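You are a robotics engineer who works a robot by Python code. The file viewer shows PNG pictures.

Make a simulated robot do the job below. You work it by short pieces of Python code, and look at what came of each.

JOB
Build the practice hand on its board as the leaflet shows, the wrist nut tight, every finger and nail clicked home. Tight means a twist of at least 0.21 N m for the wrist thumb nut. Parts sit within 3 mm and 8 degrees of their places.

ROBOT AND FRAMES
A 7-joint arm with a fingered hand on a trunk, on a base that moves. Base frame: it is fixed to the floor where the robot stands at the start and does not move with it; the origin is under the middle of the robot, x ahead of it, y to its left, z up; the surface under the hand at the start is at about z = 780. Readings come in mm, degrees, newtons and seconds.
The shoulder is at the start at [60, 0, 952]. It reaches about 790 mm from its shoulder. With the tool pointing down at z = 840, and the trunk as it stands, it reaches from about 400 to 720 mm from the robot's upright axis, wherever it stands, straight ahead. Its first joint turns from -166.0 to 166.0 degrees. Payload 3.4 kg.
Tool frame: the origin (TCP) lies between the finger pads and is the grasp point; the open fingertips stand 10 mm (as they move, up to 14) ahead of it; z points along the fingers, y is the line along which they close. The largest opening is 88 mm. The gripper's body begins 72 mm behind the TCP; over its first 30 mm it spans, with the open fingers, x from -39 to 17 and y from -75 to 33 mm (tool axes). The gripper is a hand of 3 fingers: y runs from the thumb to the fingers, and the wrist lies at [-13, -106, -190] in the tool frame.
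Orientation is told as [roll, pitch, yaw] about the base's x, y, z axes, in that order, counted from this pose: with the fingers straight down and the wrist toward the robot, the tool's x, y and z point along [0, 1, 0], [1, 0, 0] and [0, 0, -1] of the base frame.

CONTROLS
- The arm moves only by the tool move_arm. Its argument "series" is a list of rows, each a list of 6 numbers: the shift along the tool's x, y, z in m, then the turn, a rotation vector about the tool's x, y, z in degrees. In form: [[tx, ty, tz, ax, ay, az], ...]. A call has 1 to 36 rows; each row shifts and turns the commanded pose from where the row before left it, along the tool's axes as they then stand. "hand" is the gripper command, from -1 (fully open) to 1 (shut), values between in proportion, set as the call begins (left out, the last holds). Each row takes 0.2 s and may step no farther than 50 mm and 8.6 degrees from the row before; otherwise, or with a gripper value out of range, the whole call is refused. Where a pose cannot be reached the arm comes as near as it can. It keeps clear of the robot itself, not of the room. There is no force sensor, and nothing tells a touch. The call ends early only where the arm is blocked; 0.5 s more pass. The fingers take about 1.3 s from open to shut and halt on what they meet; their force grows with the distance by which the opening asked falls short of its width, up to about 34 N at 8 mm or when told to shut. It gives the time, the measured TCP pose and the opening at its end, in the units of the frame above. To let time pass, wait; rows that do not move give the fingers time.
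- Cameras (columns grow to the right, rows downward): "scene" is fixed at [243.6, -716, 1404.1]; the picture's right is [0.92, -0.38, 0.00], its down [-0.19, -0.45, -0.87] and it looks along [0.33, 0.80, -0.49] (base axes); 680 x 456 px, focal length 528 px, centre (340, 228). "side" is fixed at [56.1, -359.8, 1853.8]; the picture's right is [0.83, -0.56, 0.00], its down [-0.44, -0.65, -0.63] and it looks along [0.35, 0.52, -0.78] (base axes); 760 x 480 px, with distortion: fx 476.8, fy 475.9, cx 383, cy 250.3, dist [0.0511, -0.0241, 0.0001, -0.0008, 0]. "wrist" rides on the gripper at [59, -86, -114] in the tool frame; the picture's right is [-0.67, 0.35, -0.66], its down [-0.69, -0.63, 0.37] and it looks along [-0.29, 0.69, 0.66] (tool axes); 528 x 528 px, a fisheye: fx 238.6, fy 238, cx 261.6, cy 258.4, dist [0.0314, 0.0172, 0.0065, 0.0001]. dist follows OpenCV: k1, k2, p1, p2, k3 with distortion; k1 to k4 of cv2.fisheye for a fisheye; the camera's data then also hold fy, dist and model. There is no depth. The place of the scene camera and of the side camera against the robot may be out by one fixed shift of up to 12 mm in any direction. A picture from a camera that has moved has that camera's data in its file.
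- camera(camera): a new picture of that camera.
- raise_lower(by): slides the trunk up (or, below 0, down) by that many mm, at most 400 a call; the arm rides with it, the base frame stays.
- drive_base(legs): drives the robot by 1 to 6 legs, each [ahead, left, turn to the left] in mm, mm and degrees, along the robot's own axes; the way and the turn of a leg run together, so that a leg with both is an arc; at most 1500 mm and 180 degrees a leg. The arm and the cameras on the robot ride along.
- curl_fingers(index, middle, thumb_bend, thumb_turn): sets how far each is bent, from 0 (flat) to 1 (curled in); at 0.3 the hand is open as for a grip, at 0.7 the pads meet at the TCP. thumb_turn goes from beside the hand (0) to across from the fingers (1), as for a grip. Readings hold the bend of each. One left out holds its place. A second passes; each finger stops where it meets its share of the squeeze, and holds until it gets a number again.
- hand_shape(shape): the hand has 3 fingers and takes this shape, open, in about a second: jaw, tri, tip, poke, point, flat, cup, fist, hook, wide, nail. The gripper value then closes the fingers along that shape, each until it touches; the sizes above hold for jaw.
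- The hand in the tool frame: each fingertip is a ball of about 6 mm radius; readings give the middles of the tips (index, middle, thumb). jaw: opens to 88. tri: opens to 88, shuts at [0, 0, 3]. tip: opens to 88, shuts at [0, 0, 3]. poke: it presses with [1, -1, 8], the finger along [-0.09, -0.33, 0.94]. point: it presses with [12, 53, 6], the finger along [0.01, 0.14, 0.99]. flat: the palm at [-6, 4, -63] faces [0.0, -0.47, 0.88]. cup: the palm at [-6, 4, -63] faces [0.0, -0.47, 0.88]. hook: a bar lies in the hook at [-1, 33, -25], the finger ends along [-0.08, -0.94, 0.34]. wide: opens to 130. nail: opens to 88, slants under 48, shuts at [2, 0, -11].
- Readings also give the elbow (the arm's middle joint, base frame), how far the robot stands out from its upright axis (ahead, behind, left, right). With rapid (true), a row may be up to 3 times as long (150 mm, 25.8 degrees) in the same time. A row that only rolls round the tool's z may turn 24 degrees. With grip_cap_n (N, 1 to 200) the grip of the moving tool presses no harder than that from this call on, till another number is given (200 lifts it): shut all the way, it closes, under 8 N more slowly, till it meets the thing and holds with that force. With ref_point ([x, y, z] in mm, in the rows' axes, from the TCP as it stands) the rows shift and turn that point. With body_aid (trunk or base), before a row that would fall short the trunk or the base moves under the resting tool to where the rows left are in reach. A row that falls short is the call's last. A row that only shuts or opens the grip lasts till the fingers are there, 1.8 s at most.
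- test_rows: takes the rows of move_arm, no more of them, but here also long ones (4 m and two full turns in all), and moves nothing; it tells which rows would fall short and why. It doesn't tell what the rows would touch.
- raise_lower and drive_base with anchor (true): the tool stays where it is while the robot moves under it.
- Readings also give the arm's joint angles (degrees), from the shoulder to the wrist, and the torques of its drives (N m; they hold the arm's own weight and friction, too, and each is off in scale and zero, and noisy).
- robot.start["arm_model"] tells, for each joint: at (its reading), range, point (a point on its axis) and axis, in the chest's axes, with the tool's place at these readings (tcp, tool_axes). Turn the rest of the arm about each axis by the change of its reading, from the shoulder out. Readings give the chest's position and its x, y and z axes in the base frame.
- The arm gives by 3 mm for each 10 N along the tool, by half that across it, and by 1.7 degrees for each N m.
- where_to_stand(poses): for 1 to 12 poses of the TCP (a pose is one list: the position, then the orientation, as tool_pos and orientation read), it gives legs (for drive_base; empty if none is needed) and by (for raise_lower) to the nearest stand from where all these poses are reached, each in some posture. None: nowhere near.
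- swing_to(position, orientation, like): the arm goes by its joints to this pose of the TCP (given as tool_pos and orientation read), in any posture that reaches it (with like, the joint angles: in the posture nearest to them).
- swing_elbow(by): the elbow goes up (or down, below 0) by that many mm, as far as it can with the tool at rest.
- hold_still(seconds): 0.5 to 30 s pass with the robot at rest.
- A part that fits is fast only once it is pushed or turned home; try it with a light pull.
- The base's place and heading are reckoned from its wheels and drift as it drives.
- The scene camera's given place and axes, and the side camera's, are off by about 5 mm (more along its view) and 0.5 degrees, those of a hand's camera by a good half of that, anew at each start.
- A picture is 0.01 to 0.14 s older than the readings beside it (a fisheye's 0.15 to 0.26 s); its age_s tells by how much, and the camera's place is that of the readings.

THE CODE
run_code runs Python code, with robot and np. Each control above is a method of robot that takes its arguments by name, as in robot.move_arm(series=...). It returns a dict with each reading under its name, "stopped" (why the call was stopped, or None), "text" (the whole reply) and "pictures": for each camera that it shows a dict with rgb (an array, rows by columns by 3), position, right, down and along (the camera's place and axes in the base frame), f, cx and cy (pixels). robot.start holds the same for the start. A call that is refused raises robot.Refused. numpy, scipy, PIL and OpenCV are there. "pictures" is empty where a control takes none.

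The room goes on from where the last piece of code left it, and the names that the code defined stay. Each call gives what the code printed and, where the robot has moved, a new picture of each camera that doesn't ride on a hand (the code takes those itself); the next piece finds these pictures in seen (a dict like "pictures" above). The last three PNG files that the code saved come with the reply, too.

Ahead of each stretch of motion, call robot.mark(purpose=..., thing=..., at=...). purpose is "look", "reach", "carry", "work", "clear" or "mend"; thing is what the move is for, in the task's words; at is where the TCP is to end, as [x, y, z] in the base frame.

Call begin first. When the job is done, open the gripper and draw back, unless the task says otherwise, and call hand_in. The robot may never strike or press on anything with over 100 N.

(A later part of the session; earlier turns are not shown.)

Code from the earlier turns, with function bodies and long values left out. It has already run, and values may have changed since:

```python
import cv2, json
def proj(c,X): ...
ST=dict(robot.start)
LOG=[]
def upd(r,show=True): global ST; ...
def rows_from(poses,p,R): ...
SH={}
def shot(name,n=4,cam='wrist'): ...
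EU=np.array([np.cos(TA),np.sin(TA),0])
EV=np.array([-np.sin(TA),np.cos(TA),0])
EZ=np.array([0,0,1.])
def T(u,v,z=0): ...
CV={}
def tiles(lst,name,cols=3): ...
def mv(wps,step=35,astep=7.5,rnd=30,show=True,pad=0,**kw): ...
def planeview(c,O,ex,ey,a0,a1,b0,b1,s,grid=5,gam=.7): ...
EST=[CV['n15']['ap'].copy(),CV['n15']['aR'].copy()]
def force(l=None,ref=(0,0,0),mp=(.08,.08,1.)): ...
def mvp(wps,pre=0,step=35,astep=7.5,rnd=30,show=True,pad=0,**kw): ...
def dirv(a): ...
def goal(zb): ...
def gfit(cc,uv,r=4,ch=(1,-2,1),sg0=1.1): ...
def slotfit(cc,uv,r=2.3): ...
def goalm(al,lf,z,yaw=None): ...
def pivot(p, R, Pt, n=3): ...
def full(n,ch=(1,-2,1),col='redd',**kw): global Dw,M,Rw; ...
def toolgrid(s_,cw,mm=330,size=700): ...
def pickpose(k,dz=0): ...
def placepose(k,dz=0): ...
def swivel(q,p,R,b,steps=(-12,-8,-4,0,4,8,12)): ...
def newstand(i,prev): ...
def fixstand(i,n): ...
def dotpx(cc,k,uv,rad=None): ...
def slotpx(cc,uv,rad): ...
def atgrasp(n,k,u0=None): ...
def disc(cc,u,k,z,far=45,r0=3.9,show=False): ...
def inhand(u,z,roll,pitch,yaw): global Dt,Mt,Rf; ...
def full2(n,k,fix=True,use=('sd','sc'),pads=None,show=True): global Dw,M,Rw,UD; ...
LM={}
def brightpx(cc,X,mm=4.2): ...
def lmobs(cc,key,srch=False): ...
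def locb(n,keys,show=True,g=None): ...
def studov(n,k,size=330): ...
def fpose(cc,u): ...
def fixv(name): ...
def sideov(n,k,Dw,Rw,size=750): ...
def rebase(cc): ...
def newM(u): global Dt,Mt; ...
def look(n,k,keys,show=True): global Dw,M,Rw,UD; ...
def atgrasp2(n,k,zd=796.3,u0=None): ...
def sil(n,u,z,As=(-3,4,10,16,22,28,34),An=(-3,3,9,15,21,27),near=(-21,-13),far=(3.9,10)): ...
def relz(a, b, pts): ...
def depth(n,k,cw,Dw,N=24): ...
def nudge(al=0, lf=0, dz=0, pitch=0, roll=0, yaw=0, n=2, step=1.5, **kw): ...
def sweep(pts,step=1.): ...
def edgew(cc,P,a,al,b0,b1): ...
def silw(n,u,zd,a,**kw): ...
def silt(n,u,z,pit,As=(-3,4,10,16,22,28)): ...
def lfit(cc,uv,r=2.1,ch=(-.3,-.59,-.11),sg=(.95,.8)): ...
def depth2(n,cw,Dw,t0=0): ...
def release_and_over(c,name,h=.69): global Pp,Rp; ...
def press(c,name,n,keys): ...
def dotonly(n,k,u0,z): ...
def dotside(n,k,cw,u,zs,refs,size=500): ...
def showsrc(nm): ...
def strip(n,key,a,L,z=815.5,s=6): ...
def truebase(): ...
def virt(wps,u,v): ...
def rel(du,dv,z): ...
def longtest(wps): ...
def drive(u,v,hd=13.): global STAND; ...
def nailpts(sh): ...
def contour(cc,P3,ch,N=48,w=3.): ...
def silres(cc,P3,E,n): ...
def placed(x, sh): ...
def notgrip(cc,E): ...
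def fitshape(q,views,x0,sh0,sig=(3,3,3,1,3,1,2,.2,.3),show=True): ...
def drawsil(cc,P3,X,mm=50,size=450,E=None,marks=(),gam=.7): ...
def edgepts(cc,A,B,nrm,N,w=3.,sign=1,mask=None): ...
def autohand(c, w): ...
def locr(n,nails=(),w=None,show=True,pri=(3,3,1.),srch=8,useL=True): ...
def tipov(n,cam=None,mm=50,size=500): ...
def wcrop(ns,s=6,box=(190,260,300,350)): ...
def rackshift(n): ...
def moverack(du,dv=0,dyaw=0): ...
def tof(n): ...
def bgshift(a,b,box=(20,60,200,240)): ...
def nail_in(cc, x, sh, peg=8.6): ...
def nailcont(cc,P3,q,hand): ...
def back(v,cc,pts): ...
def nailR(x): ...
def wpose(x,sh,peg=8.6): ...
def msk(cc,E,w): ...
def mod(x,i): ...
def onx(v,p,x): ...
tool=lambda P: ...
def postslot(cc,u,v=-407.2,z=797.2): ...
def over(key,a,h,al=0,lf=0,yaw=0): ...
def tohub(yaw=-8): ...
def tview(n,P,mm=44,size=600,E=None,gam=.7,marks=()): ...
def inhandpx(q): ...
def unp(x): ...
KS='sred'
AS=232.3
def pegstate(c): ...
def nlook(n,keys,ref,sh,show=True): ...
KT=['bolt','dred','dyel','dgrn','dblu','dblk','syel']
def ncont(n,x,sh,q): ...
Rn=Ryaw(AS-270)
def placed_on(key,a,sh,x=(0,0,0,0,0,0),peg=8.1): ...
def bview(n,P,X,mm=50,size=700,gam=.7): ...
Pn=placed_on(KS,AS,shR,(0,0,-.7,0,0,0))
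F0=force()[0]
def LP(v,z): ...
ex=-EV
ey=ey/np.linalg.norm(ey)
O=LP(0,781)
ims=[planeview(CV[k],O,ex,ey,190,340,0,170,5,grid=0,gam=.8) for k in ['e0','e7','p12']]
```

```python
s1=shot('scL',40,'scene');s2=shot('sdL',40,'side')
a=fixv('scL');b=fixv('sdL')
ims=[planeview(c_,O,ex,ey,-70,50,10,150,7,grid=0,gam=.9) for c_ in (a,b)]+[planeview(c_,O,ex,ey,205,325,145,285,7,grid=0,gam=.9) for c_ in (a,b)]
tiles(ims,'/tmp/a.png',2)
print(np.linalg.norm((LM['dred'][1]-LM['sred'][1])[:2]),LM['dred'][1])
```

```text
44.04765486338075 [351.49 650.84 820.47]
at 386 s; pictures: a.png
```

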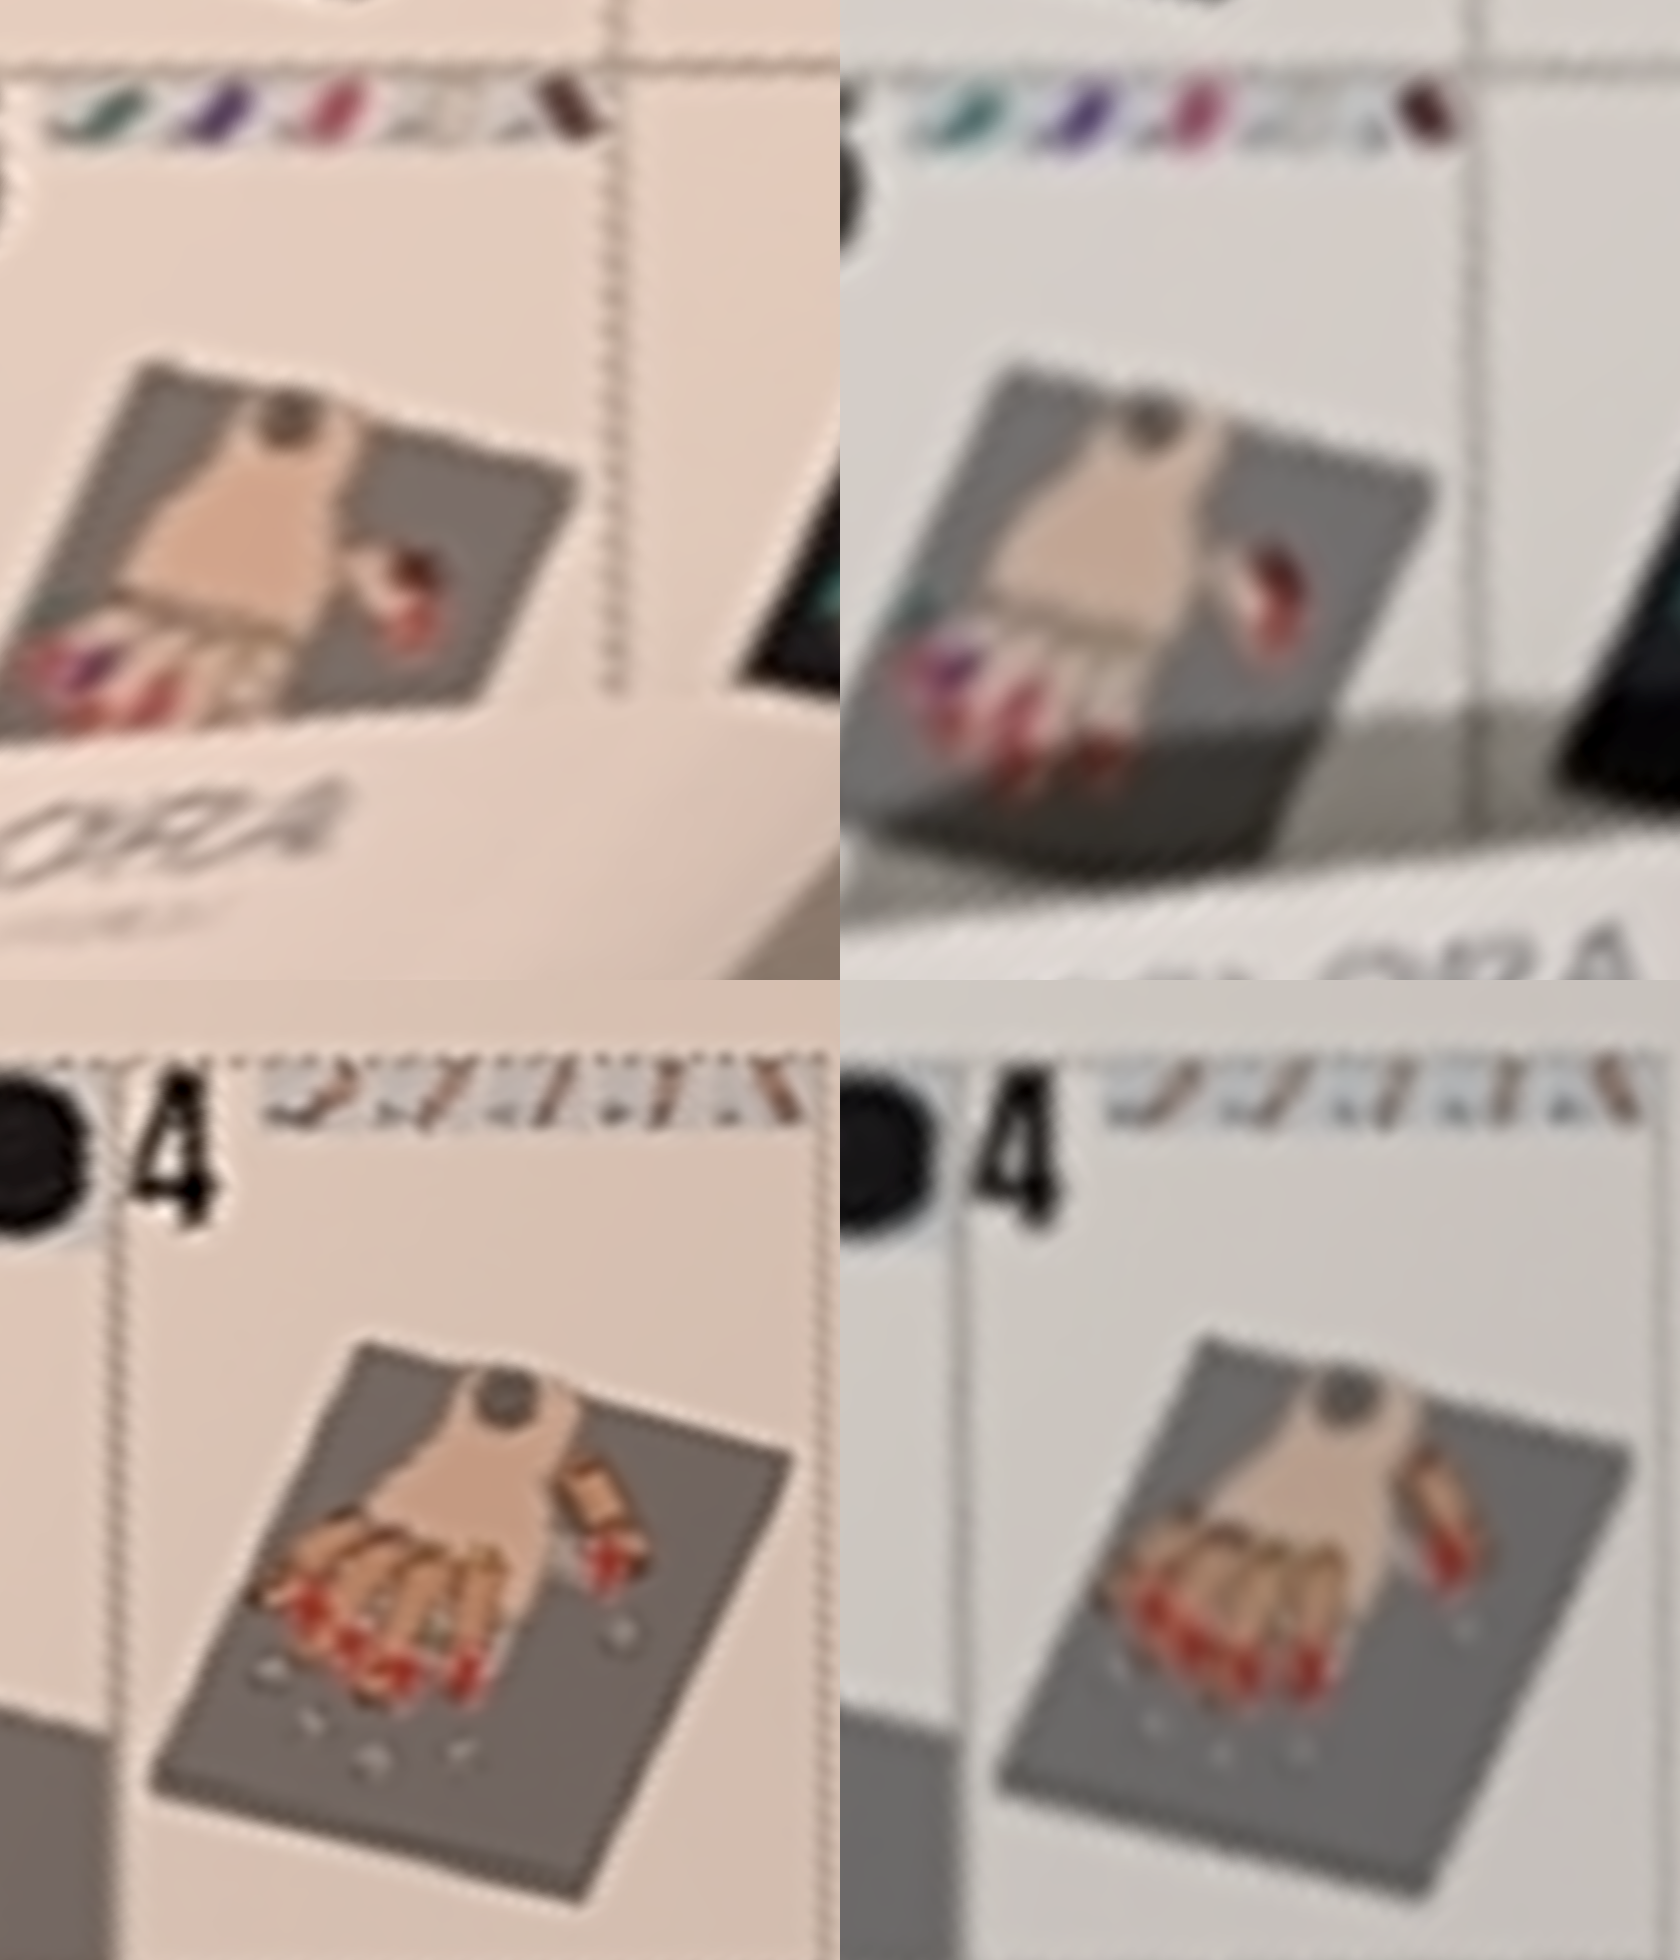

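View /tmp/a.png

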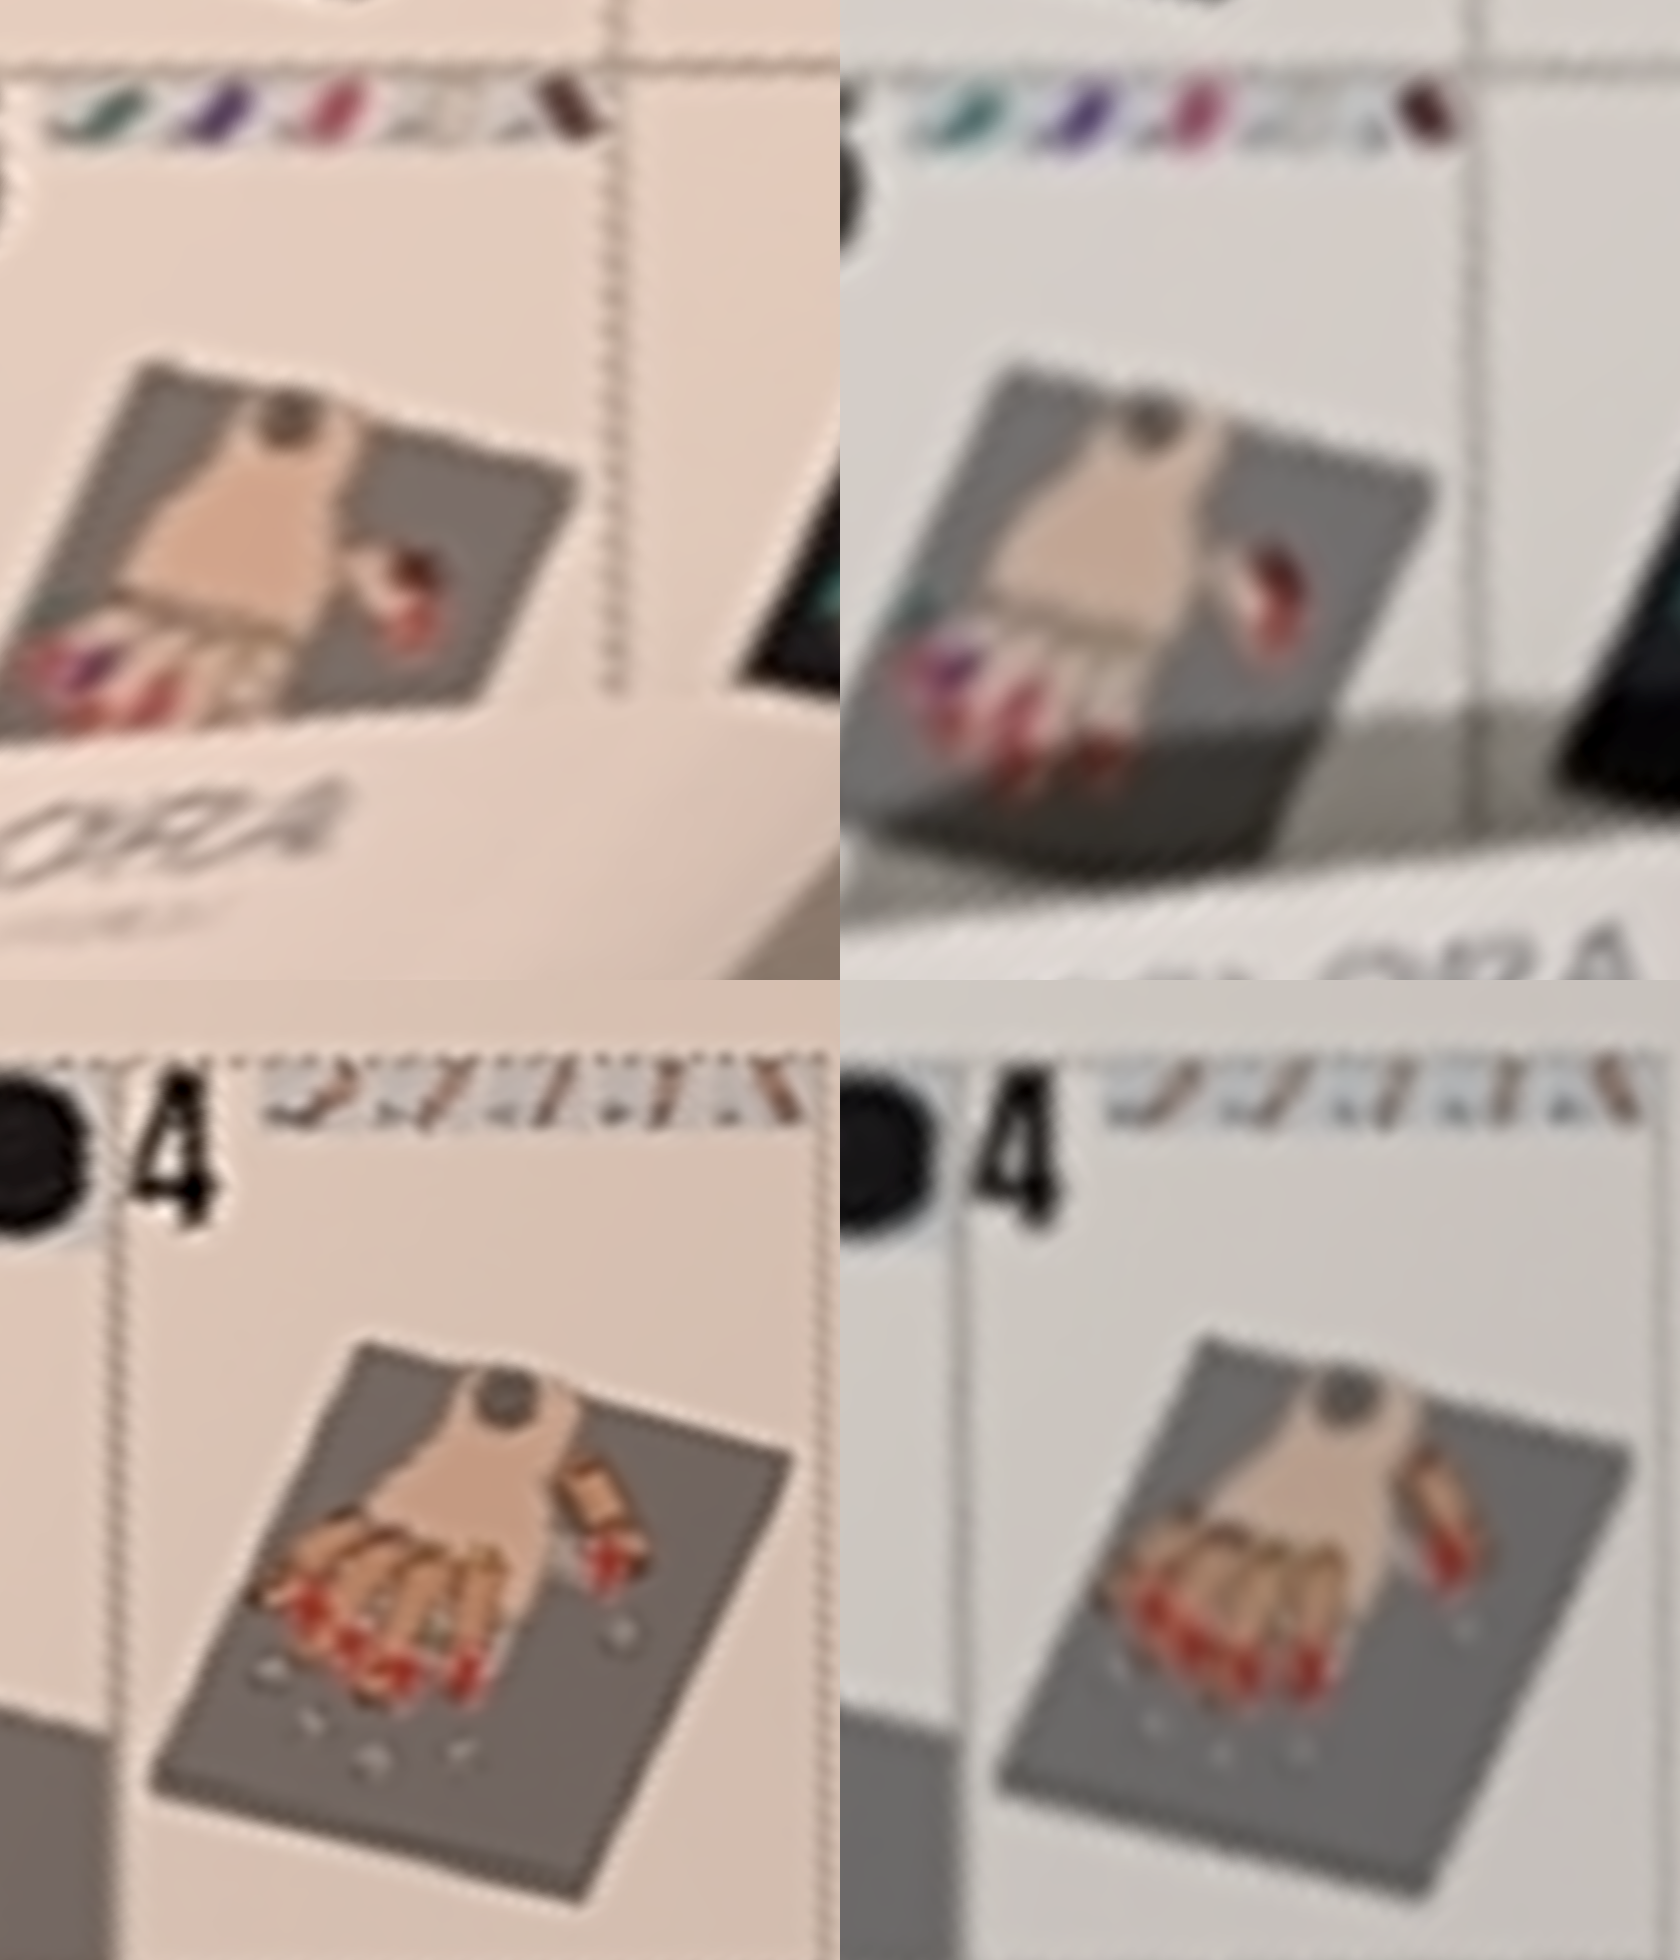

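```python
rebase(CV['e24'])
PN=np.array([3.,-1.5,-5.])   # where the shut fingernail pinch presses
pc=LM[KS][1]+[0,0,5.0]+.5*dirv(AS)-Rn@PN
robot.mark(purpose='mend',thing='red nail',at=[float(v) for v in pc+[0,0,4.5]])
dn=EST[0]+[0,0,-3.2];up=pc+[0,0,5.5]
r=upd(robot.move_arm(series=rows_from([(dn,Rn)],EST[0],EST[1])));EST[0]=dn.copy();EST[1]=Rn.copy()
r=mvp([(dn+[0,0,6],Rn),(up,Rn)],pre=2,step=6,rnd=3,hand=.55,grip_cap_n=25)
pp=pc+[0,0,-9.5]
robot.mark(purpose='work',thing='red nail',at=[float(v) for v in pp])
W=[up,up,up,pc+[0,0,1],pc+[0,0,-3],pc+[0,0,-6.5],pp,pp]
r=upd(robot.move_arm(series=rows_from([(w,Rn) for w in W],EST[0],EST[1]),hand=1));EST[0]=pp.copy();EST[1]=Rn.copy()
shot('e25',12);c=locb('e25',KT);print(force()[0],ST['fingertips'])
for f_ in (0,2):
    tip=c['ap']+c['aR']@np.array(ST['fingertips'][f_])-LM[KS][1];print('ball',np.round([tip@dirv(AS),tip@dirv(AS+90),tip[2]],1))
tiles([bview('e14',Pn,Pn.mean(0))[1],bview('e25',Pn,Pn.mean(0))[1]],'/tmp/a.png',2)
```

```text
t 386.5 pos [319.8, 607.4, 811.6] ori [0.0, 0.4, -38.1] w 9.7 stop None 
  q [77.7, -35.0, 116.1, 114.8, -7.1, 51.0, 98.4] base [-6.2, 328.9, 13.2] trunk [-426.0, 164.0]
t 389.0 pos [328.0, 612.9, 821.0] ori [0.0, 0.4, -38.0] w 19.8 stop None 
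  q [78.9, -35.0, 115.9, 112.3, -6.9, 52.8, 96.9] base [-6.2, 328.9, 13.2] trunk [-426.0, 164.0]
t 391.7 pos [325.5, 612.7, 815.1] ori [0.5, 0.2, -37.9] w 0.1 stop None 
  q [80.0, -35.2, 117.6, 112.6, -7.6, 51.5, 98.3] base [-6.2, 328.9, 13.2] trunk [-426.0, 164.0]
e25 d [ 0.91  0.55 -0.79 -0.13  0.05 -0.17] sd [0.06 0.04 0.17] {'bolt': (0.08, -0.03), 'dred': (-0.11, -0.04), 'dyel': (-0.01, 0.05), 'dgrn': (-0.04, 0.04), 'dblu': (-0.01, 0.0), 'dblk': (0.03, 0.0), 'syel': (0.13, -0.15)} 
  at [323.88 612.89 814.1 ] [  0.37   0.14 -37.73] vs est [0.02 0.78 8.2 ]
[  1.61  -2.01 -21.58  -0.07  -0.05   0.1 ] [[4.8, 2.5, -11.8], [-7.0, -1.9, -49.3], [2.6, -5.3, -11.9]]
ball [-1.9  3.6 10.5]
ball [ 0.3 -4.2 10.6]
at 392 s; pictures: scene, side, a.png
```

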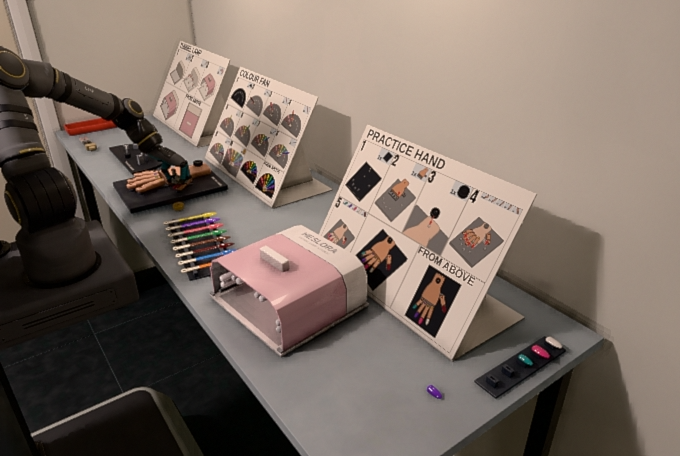

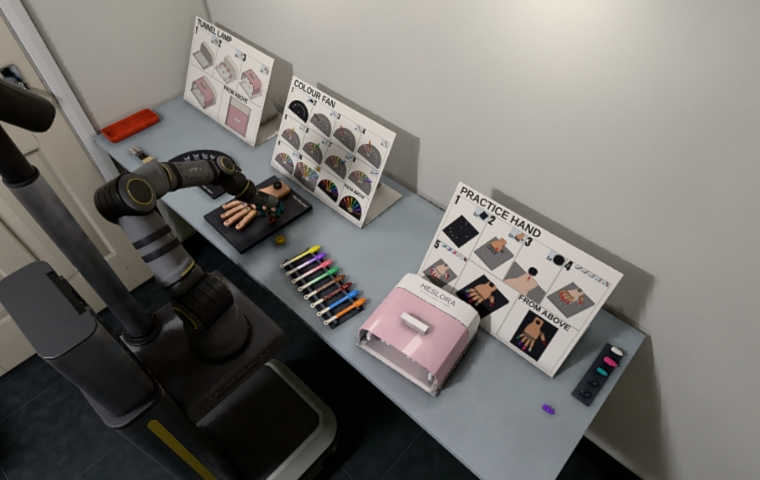

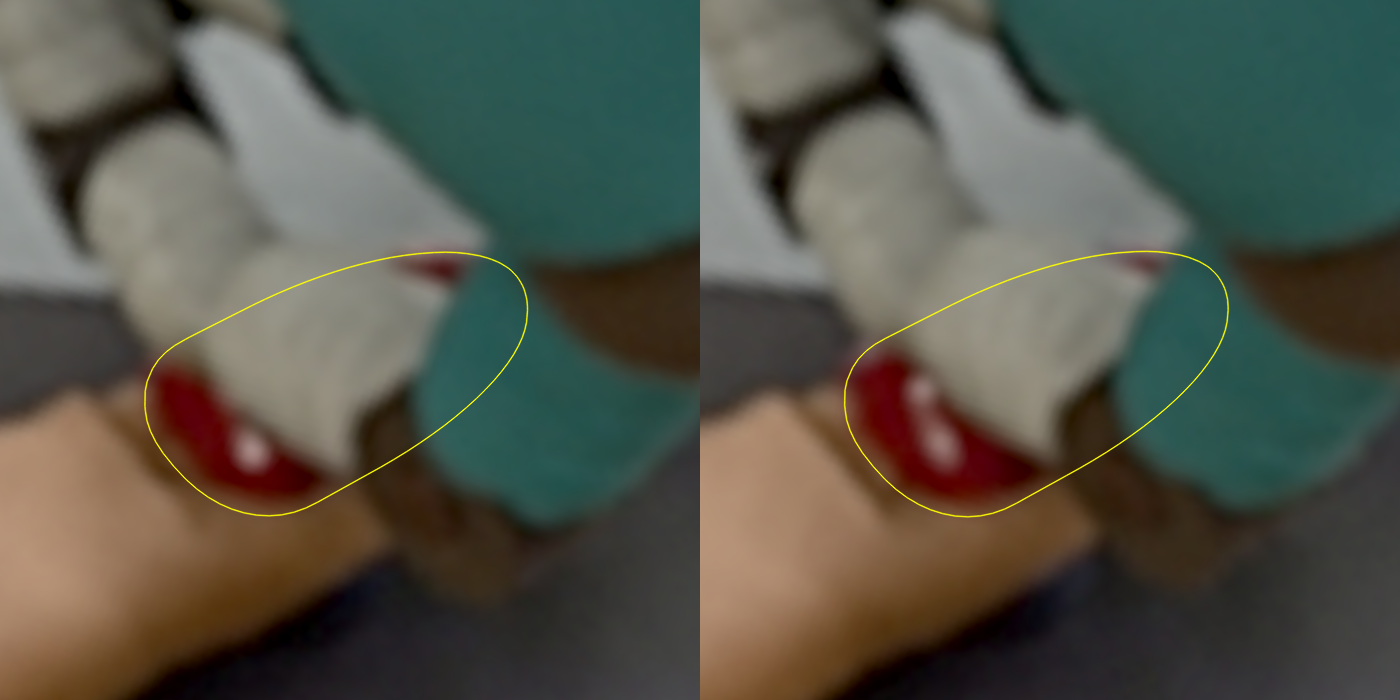

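```python
cmd=EST[0].copy();rebase(CV['e25']);EST[0][2]=cmd[2]+.3
pg=LM[KS][1]+5*dirv(AS)-Rn@np.array([2.5,-.8,0]);pg[2]=807.6
robot.mark(purpose='reach',thing='red nail',at=[float(v) for v in pg])
a=EST[0].copy();a[2]=818.5;b=pg.copy();b[2]=817.5
r=mv([(a,Rn)],step=7)
r=mvp([(b,Rn),(pg,Rn)],pre=1,step=5,rnd=2,pad=2,hand=.55)
shot('e26',12);c=locb('e26',KT);F0=force()[0];print(F0,ST['fingertips'])
tiles([bview('e21',Pn,Pn.mean(0))[1],bview('e26',Pn,Pn.mean(0))[1]],'/tmp/a.png',2)
```

```text
t 392.9 pos [327.3, 614.0, 818.6] ori [0.3, 0.3, -38.0] w 0.1 stop None 
  q [79.3, -34.6, 116.7, 112.6, -7.8, 52.4, 97.9] base [-6.1, 328.9, 13.2] trunk [-426.0, 164.0]
t 395.4 pos [325.2, 610.4, 807.3] ori [0.3, 0.3, -38.0] w 19.2 stop None 
  q [79.1, -35.6, 117.2, 114.1, -7.0, 50.5, 98.5] base [-6.2, 328.9, 13.2] trunk [-426.0, 164.0]
e26 d [-0.54 -0.18 -0.14 -0.15  0.04 -0.09] sd [0.06 0.05 0.18] {'bolt': (0.13, 0.03), 'dred': (-0.18, -0.1), 'dyel': (0.13, 0.07), 'dgrn': (-0.03, 0.02), 'dblu': (-0.06, 0.0), 'dblk': (0.01, 0.04), 'syel': (-0.06, -0.26)} 
  at [321.14 609.72 806.89] [  0.17   0.19 -37.76] vs est [ 0.28  0.35 -0.71]
[ 0.39 -0.4  -0.06  0.04 -0.01 -0.02] [[1.4, 16.0, -10.5], [-7.1, -4.1, -39.9], [1.9, -16.5, -12.0]]
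at 395 s; pictures: scene, side, a.png
```

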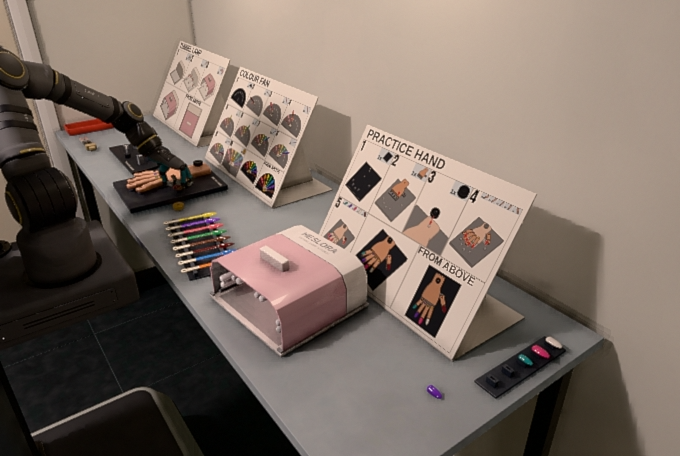

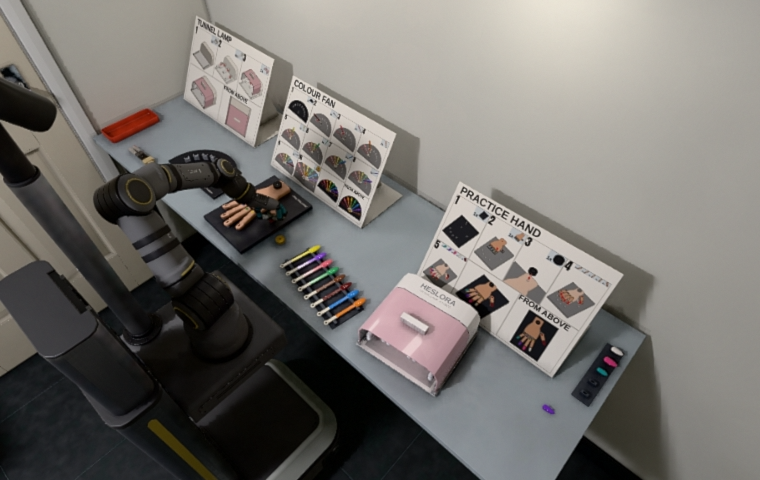

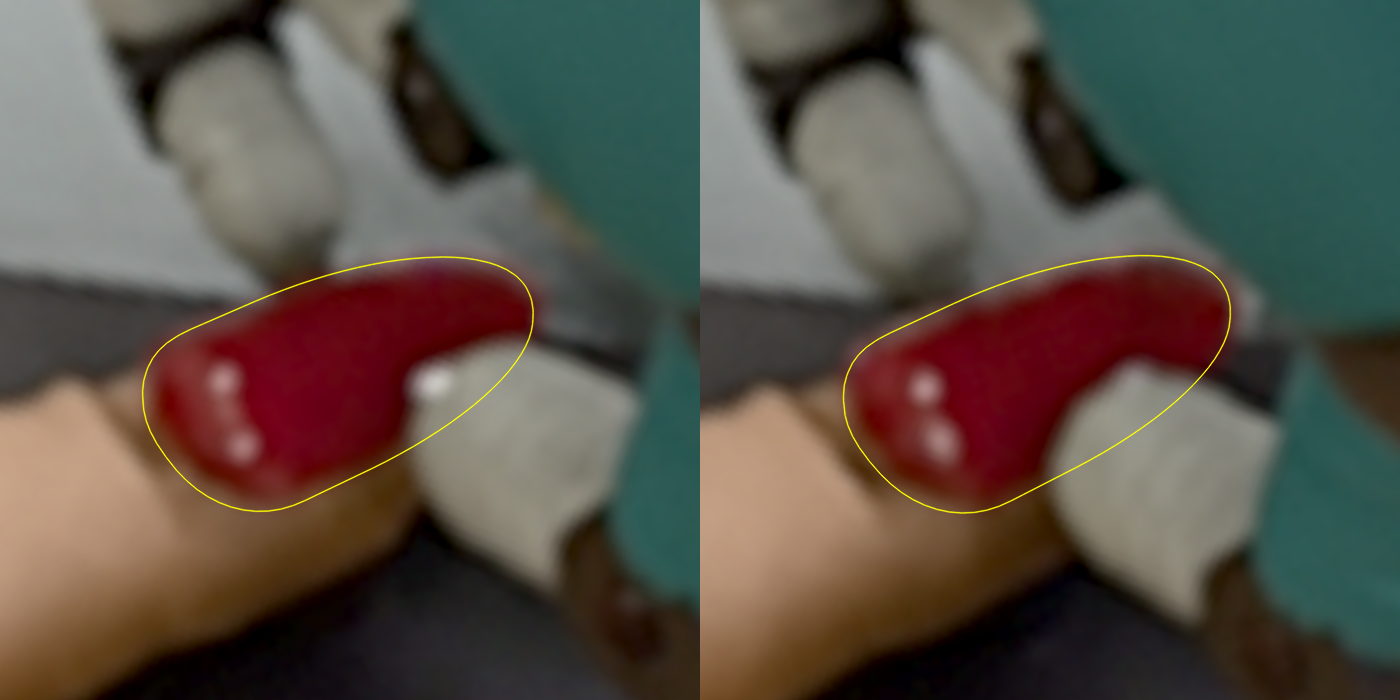

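```python
rebase(CV['e26']);p0=EST[0].copy()
pu=p0.copy();pu[2]=814.3
robot.mark(purpose='work',thing='red nail',at=[float(v) for v in pu])
W=[p0,p0]+[p0+(pu-p0)*t for t in(.25,.5,.7,.85,1,1,1)]
r=upd(robot.move_arm(series=rows_from([(w,Rn) for w in W],EST[0],EST[1]),hand=1,grip_cap_n=1));EST[0]=pu.copy();EST[1]=Rn.copy()
shot('e27',12);c=locb('e27',KT);print(force()[0]-F0,ST['fingertips'])
ims=[]
for n in ['e26','e27','e24']:
    ims.append(planeview(CV[n],LM[KS][1],dirv(AS),dirv(AS+90),-16,24,-14,20,12,grid=4,gam=.8));cv2.putText(ims[-1],n,(200,400),0,.8,(255,255,255),2)
tiles(ims,'/tmp/b.png',3)
tiles([bview('e26',Pn,Pn.mean(0))[1],bview('e27',Pn,Pn.mean(0))[1]],'/tmp/a.png',2)
```

```text
t 397.3 pos [323.8, 608.5, 814.7] ori [-0.2, 0.0, -38.0] w 6.2 stop None 
  q [78.6, -35.0, 116.5, 113.4, -7.5, 52.1, 97.9] base [-6.2, 328.9, 13.2] trunk [-426.0, 164.0]
e27 d [ 0.31  1.03 -0.84 -0.08 -0.03 -0.17] sd [0.06 0.04 0.18] {'bolt': (0.06, -0.0), 'dred': (-0.18, -0.08), 'dyel': (0.08, 0.07), 'dgrn': (0.0, 0.06), 'dblu': (-0.04, 0.02), 'dblk': (0.04, -0.05), 'syel': (0.03, -0.1)} 
  at [321.06 609.15 814.57] [ -0.32  -0.06 -37.82] vs est [-0.08 -0.58  0.27]
[-0.5   0.91 -0.65 -0.05  0.01 -0.02] [[2.7, 7.4, -10.3], [-6.6, -3.3, -40.3], [2.4, -12.8, -12.7]]
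at 398 s; pictures: scene, side, b.png, a.png
```

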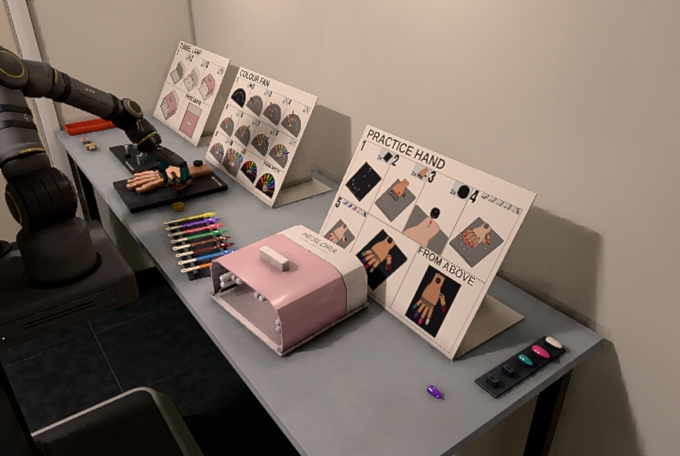

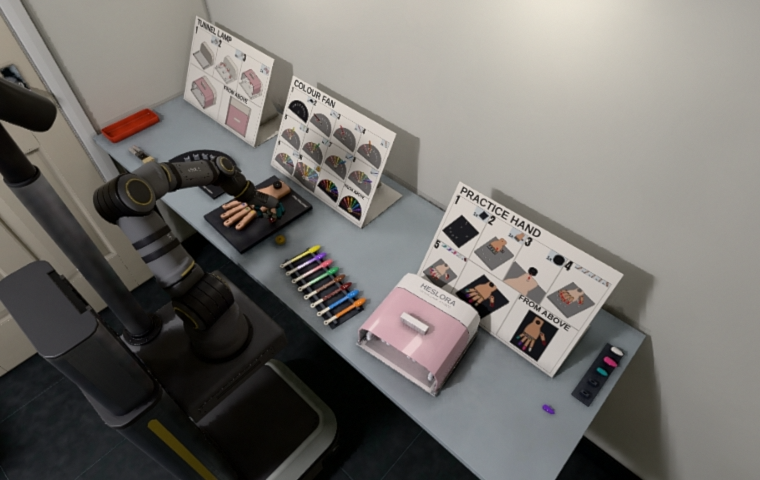

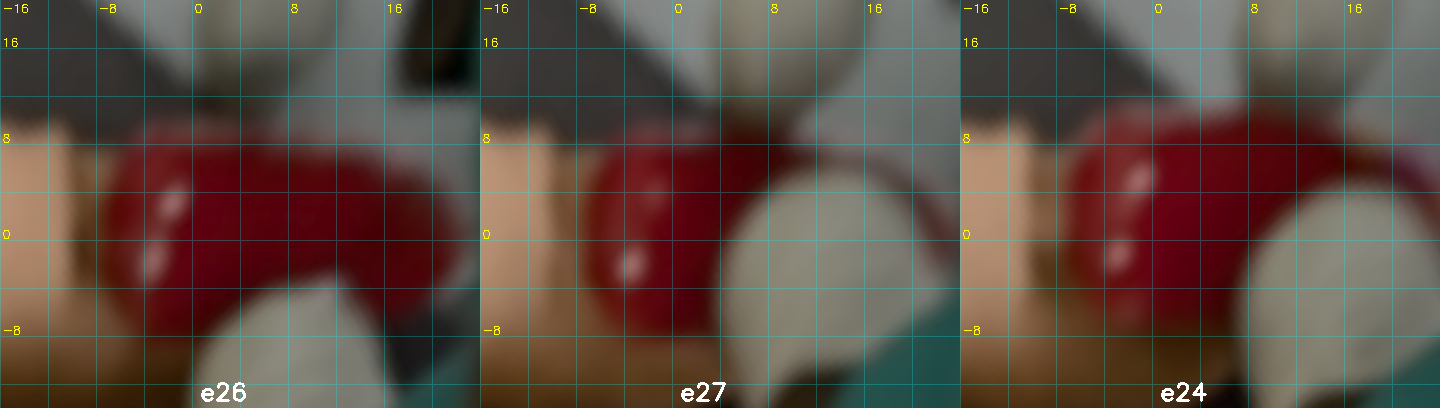

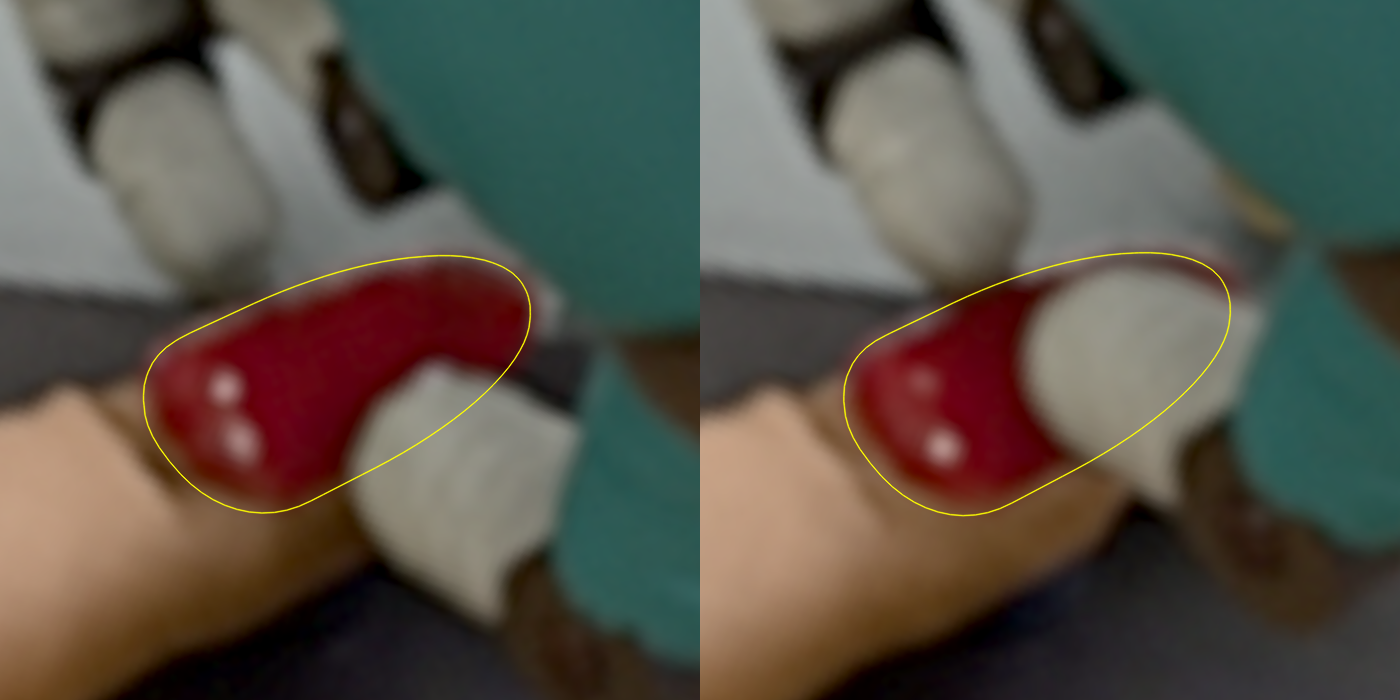

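```python
r=robot.camera(camera='wrist');print(r['time_s'],r['width'],r['fingertips'],r['bend'])
for l in LOG[-40:]: print(l['time_s'],l['width'],l.get('bend'),l['tool_pos'][2])
```

```text
Traceback (most recent call last):
  File "code284", line 1, in <module>
    r=robot.camera(camera='wrist');print(r['time_s'],r['width'],r['fingertips'],r['bend'])
                                         ~^^^^^^^^^^
KeyError: 'time_s'
at 400 s; pictures: none, as the robot has not moved
```

```python
r=robot.camera(camera='wrist');print(r['text'],r.keys())
for l in LOG[-22:]: print(l['time_s'],l['width'],l.get('bend'),l['tool_pos'][2])
shot('e28',6);c=locb('e28',KT)
tiles([bview('e27',Pn,Pn.mean(0))[1],bview('e28',Pn,Pn.mean(0))[1]],'/tmp/a.png',2)
```

```text
taken dict_keys(['stopped', 'text', 'taken', 'pictures'])
360.7 22.7 [0.71, 0.93, 0.5, 1.0] 818.9
362.7 0.1 [0.77, 0.96, 0.54, 1.0] 814.8
363.6 0.1 [0.77, 1.0, 0.54, 1.0] 814.4
365.4 19.3 [0.71, 0.93, 0.5, 1.0] 807.6
367.4 9.6 [0.74, 0.98, 0.5, 1.0] 815.4
368.6 9.6 [0.74, 0.98, 0.5, 1.0] 811.7
371.3 22.0 [0.71, 0.93, 0.5, 1.0] 836.7
372.9 0.2 [0.66, 0.9, 1.0, 0.95] 836.9
374.8 0.2 [0.72, 0.93, 1.0, 1.0] 828.1
376.5 0.2 [0.73, 0.93, 1.0, 1.0] 827.9
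378.2 0.2 [0.71, 0.93, 1.0, 1.0] 838.8
379.1 77.6 [0.32, 0.93, 0.35, 0.98] 838.7
382.6 17.7 [0.71, 0.93, 0.5, 1.0] 808.2
384.7 9.3 [0.73, 0.98, 0.5, 1.0] 812.1
385.4 9.0 [0.73, 0.98, 0.5, 1.0] 814.3
385.9 9.0 [0.73, 0.98, 0.5, 1.0] 814.3
386.5 9.7 [0.73, 0.98, 0.5, 1.0] 811.6
389.0 19.8 [0.71, 0.93, 0.5, 1.0] 821.0
391.7 0.1 [0.77, 1.0, 0.55, 1.0] 815.1
392.9 0.1 [0.76, 1.0, 0.56, 1.0] 818.6
395.4 19.2 [0.71, 0.93, 0.5, 1.0] 807.3
397.3 6.2 [0.74, 0.94, 0.5, 1.0] 814.7
e28 d [ 0.35  1.06 -0.91 -0.08 -0.01 -0.15] sd [0.06 0.04 0.18] {'bolt': (0.07, 0.0), 'dred': (-0.17, -0.1), 'dyel': (0.07, 0.06), 'dgrn': (-0.01, 0.07), 'dblu': (-0.04, 0.03), 'dblk': (0.04, -0.05), 'syel': (0.03, -0.11)} 
  at [321.05 609.17 814.51] [ -0.32  -0.05 -37.81] vs est [-0.09 -0.55  0.21]
at 402 s; pictures: a.png
```

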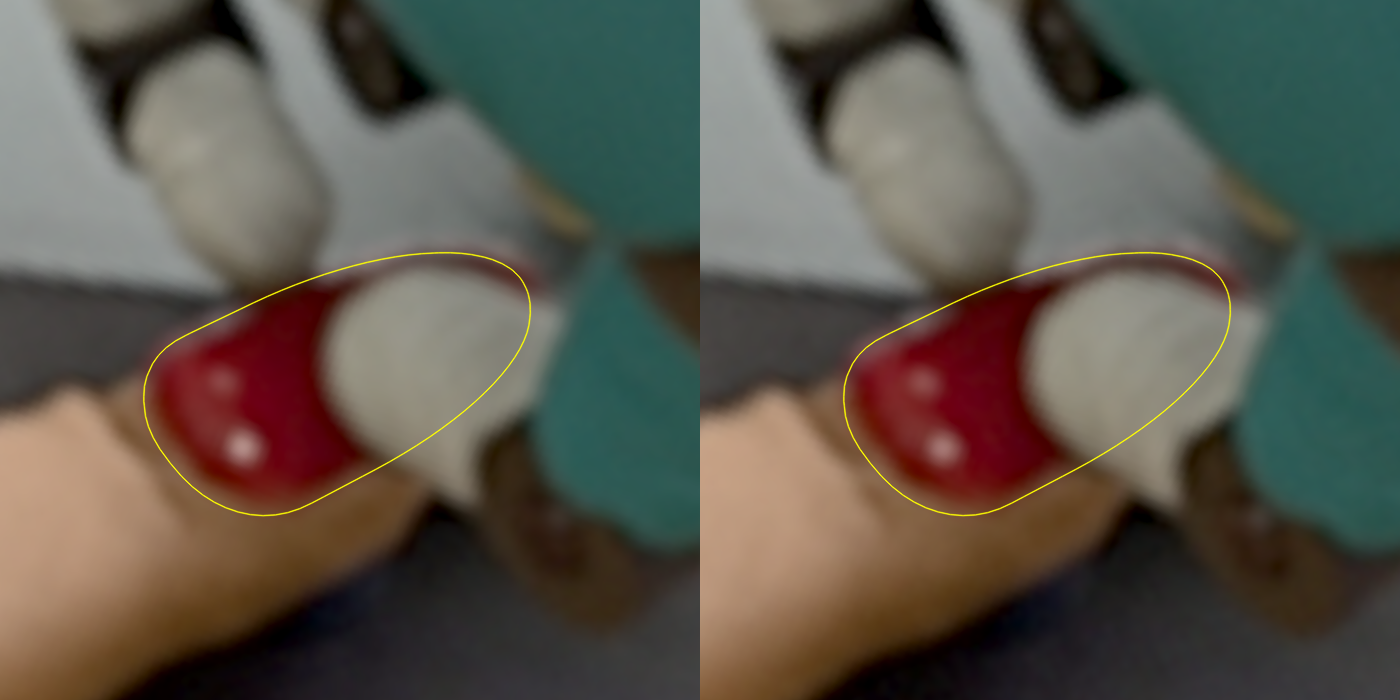

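```python
rebase(CV['e28'])
pg=LM[KS][1]+6*dirv(AS)-Rn@np.array([2.5,-1.,0]);pg[2]=807.5
robot.mark(purpose='reach',thing='red nail',at=[float(v) for v in pg])
r=mvp([(pg,Rn)],pre=2,step=4,pad=0,hand=.58,grip_cap_n=10)
r=upd(robot.move_arm(series=[[0.]*6],hand=1,grip_cap_n=1));print(ST['bend'],ST['fingertips'])
shot('e29',12);c=locb('e29',KT);F0=force()[0]
tiles([bview('e26',Pn,Pn.mean(0))[1],bview('e29',Pn,Pn.mean(0))[1]],'/tmp/a.png',2)
```

```text
t 403.9 pos [323.9, 608.9, 809.6] ori [0.0, 0.1, -38.1] w 18.5 stop None 
  q [78.7, -35.6, 116.8, 114.1, -7.0, 50.7, 98.3] base [-6.2, 328.9, 13.2] trunk [-426.0, 164.0]
t 405.4 pos [323.8, 608.7, 809.1] ori [0.1, 0.1, -38.1] w 13.1 stop None 
  q [78.6, -35.6, 116.7, 114.3, -7.0, 50.5, 98.3] base [-6.2, 328.9, 13.2] trunk [-426.0, 164.0]
[0.73, 0.94, 0.5, 1.0] [[2.0, 10.9, -10.0], [-7.0, -2.9, -41.1], [2.0, -15.9, -12.3]]
e29 d [ 0.2   0.33 -1.09 -0.07 -0.05 -0.04] sd [0.05 0.04 0.17] {'bolt': (0.05, -0.02), 'dred': (-0.1, -0.02), 'dyel': (0.02, 0.05), 'dgrn': (-0.01, 0.02), 'dblu': (-0.04, 0.04), 'dblk': (0.03, -0.05), 'syel': (0.13, -0.09)} 
  at [320.67 608.55 808.35] [  0.14   0.03 -37.74] vs est [0.26 0.09 0.85]
at 405 s; pictures: scene, side, a.png
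```

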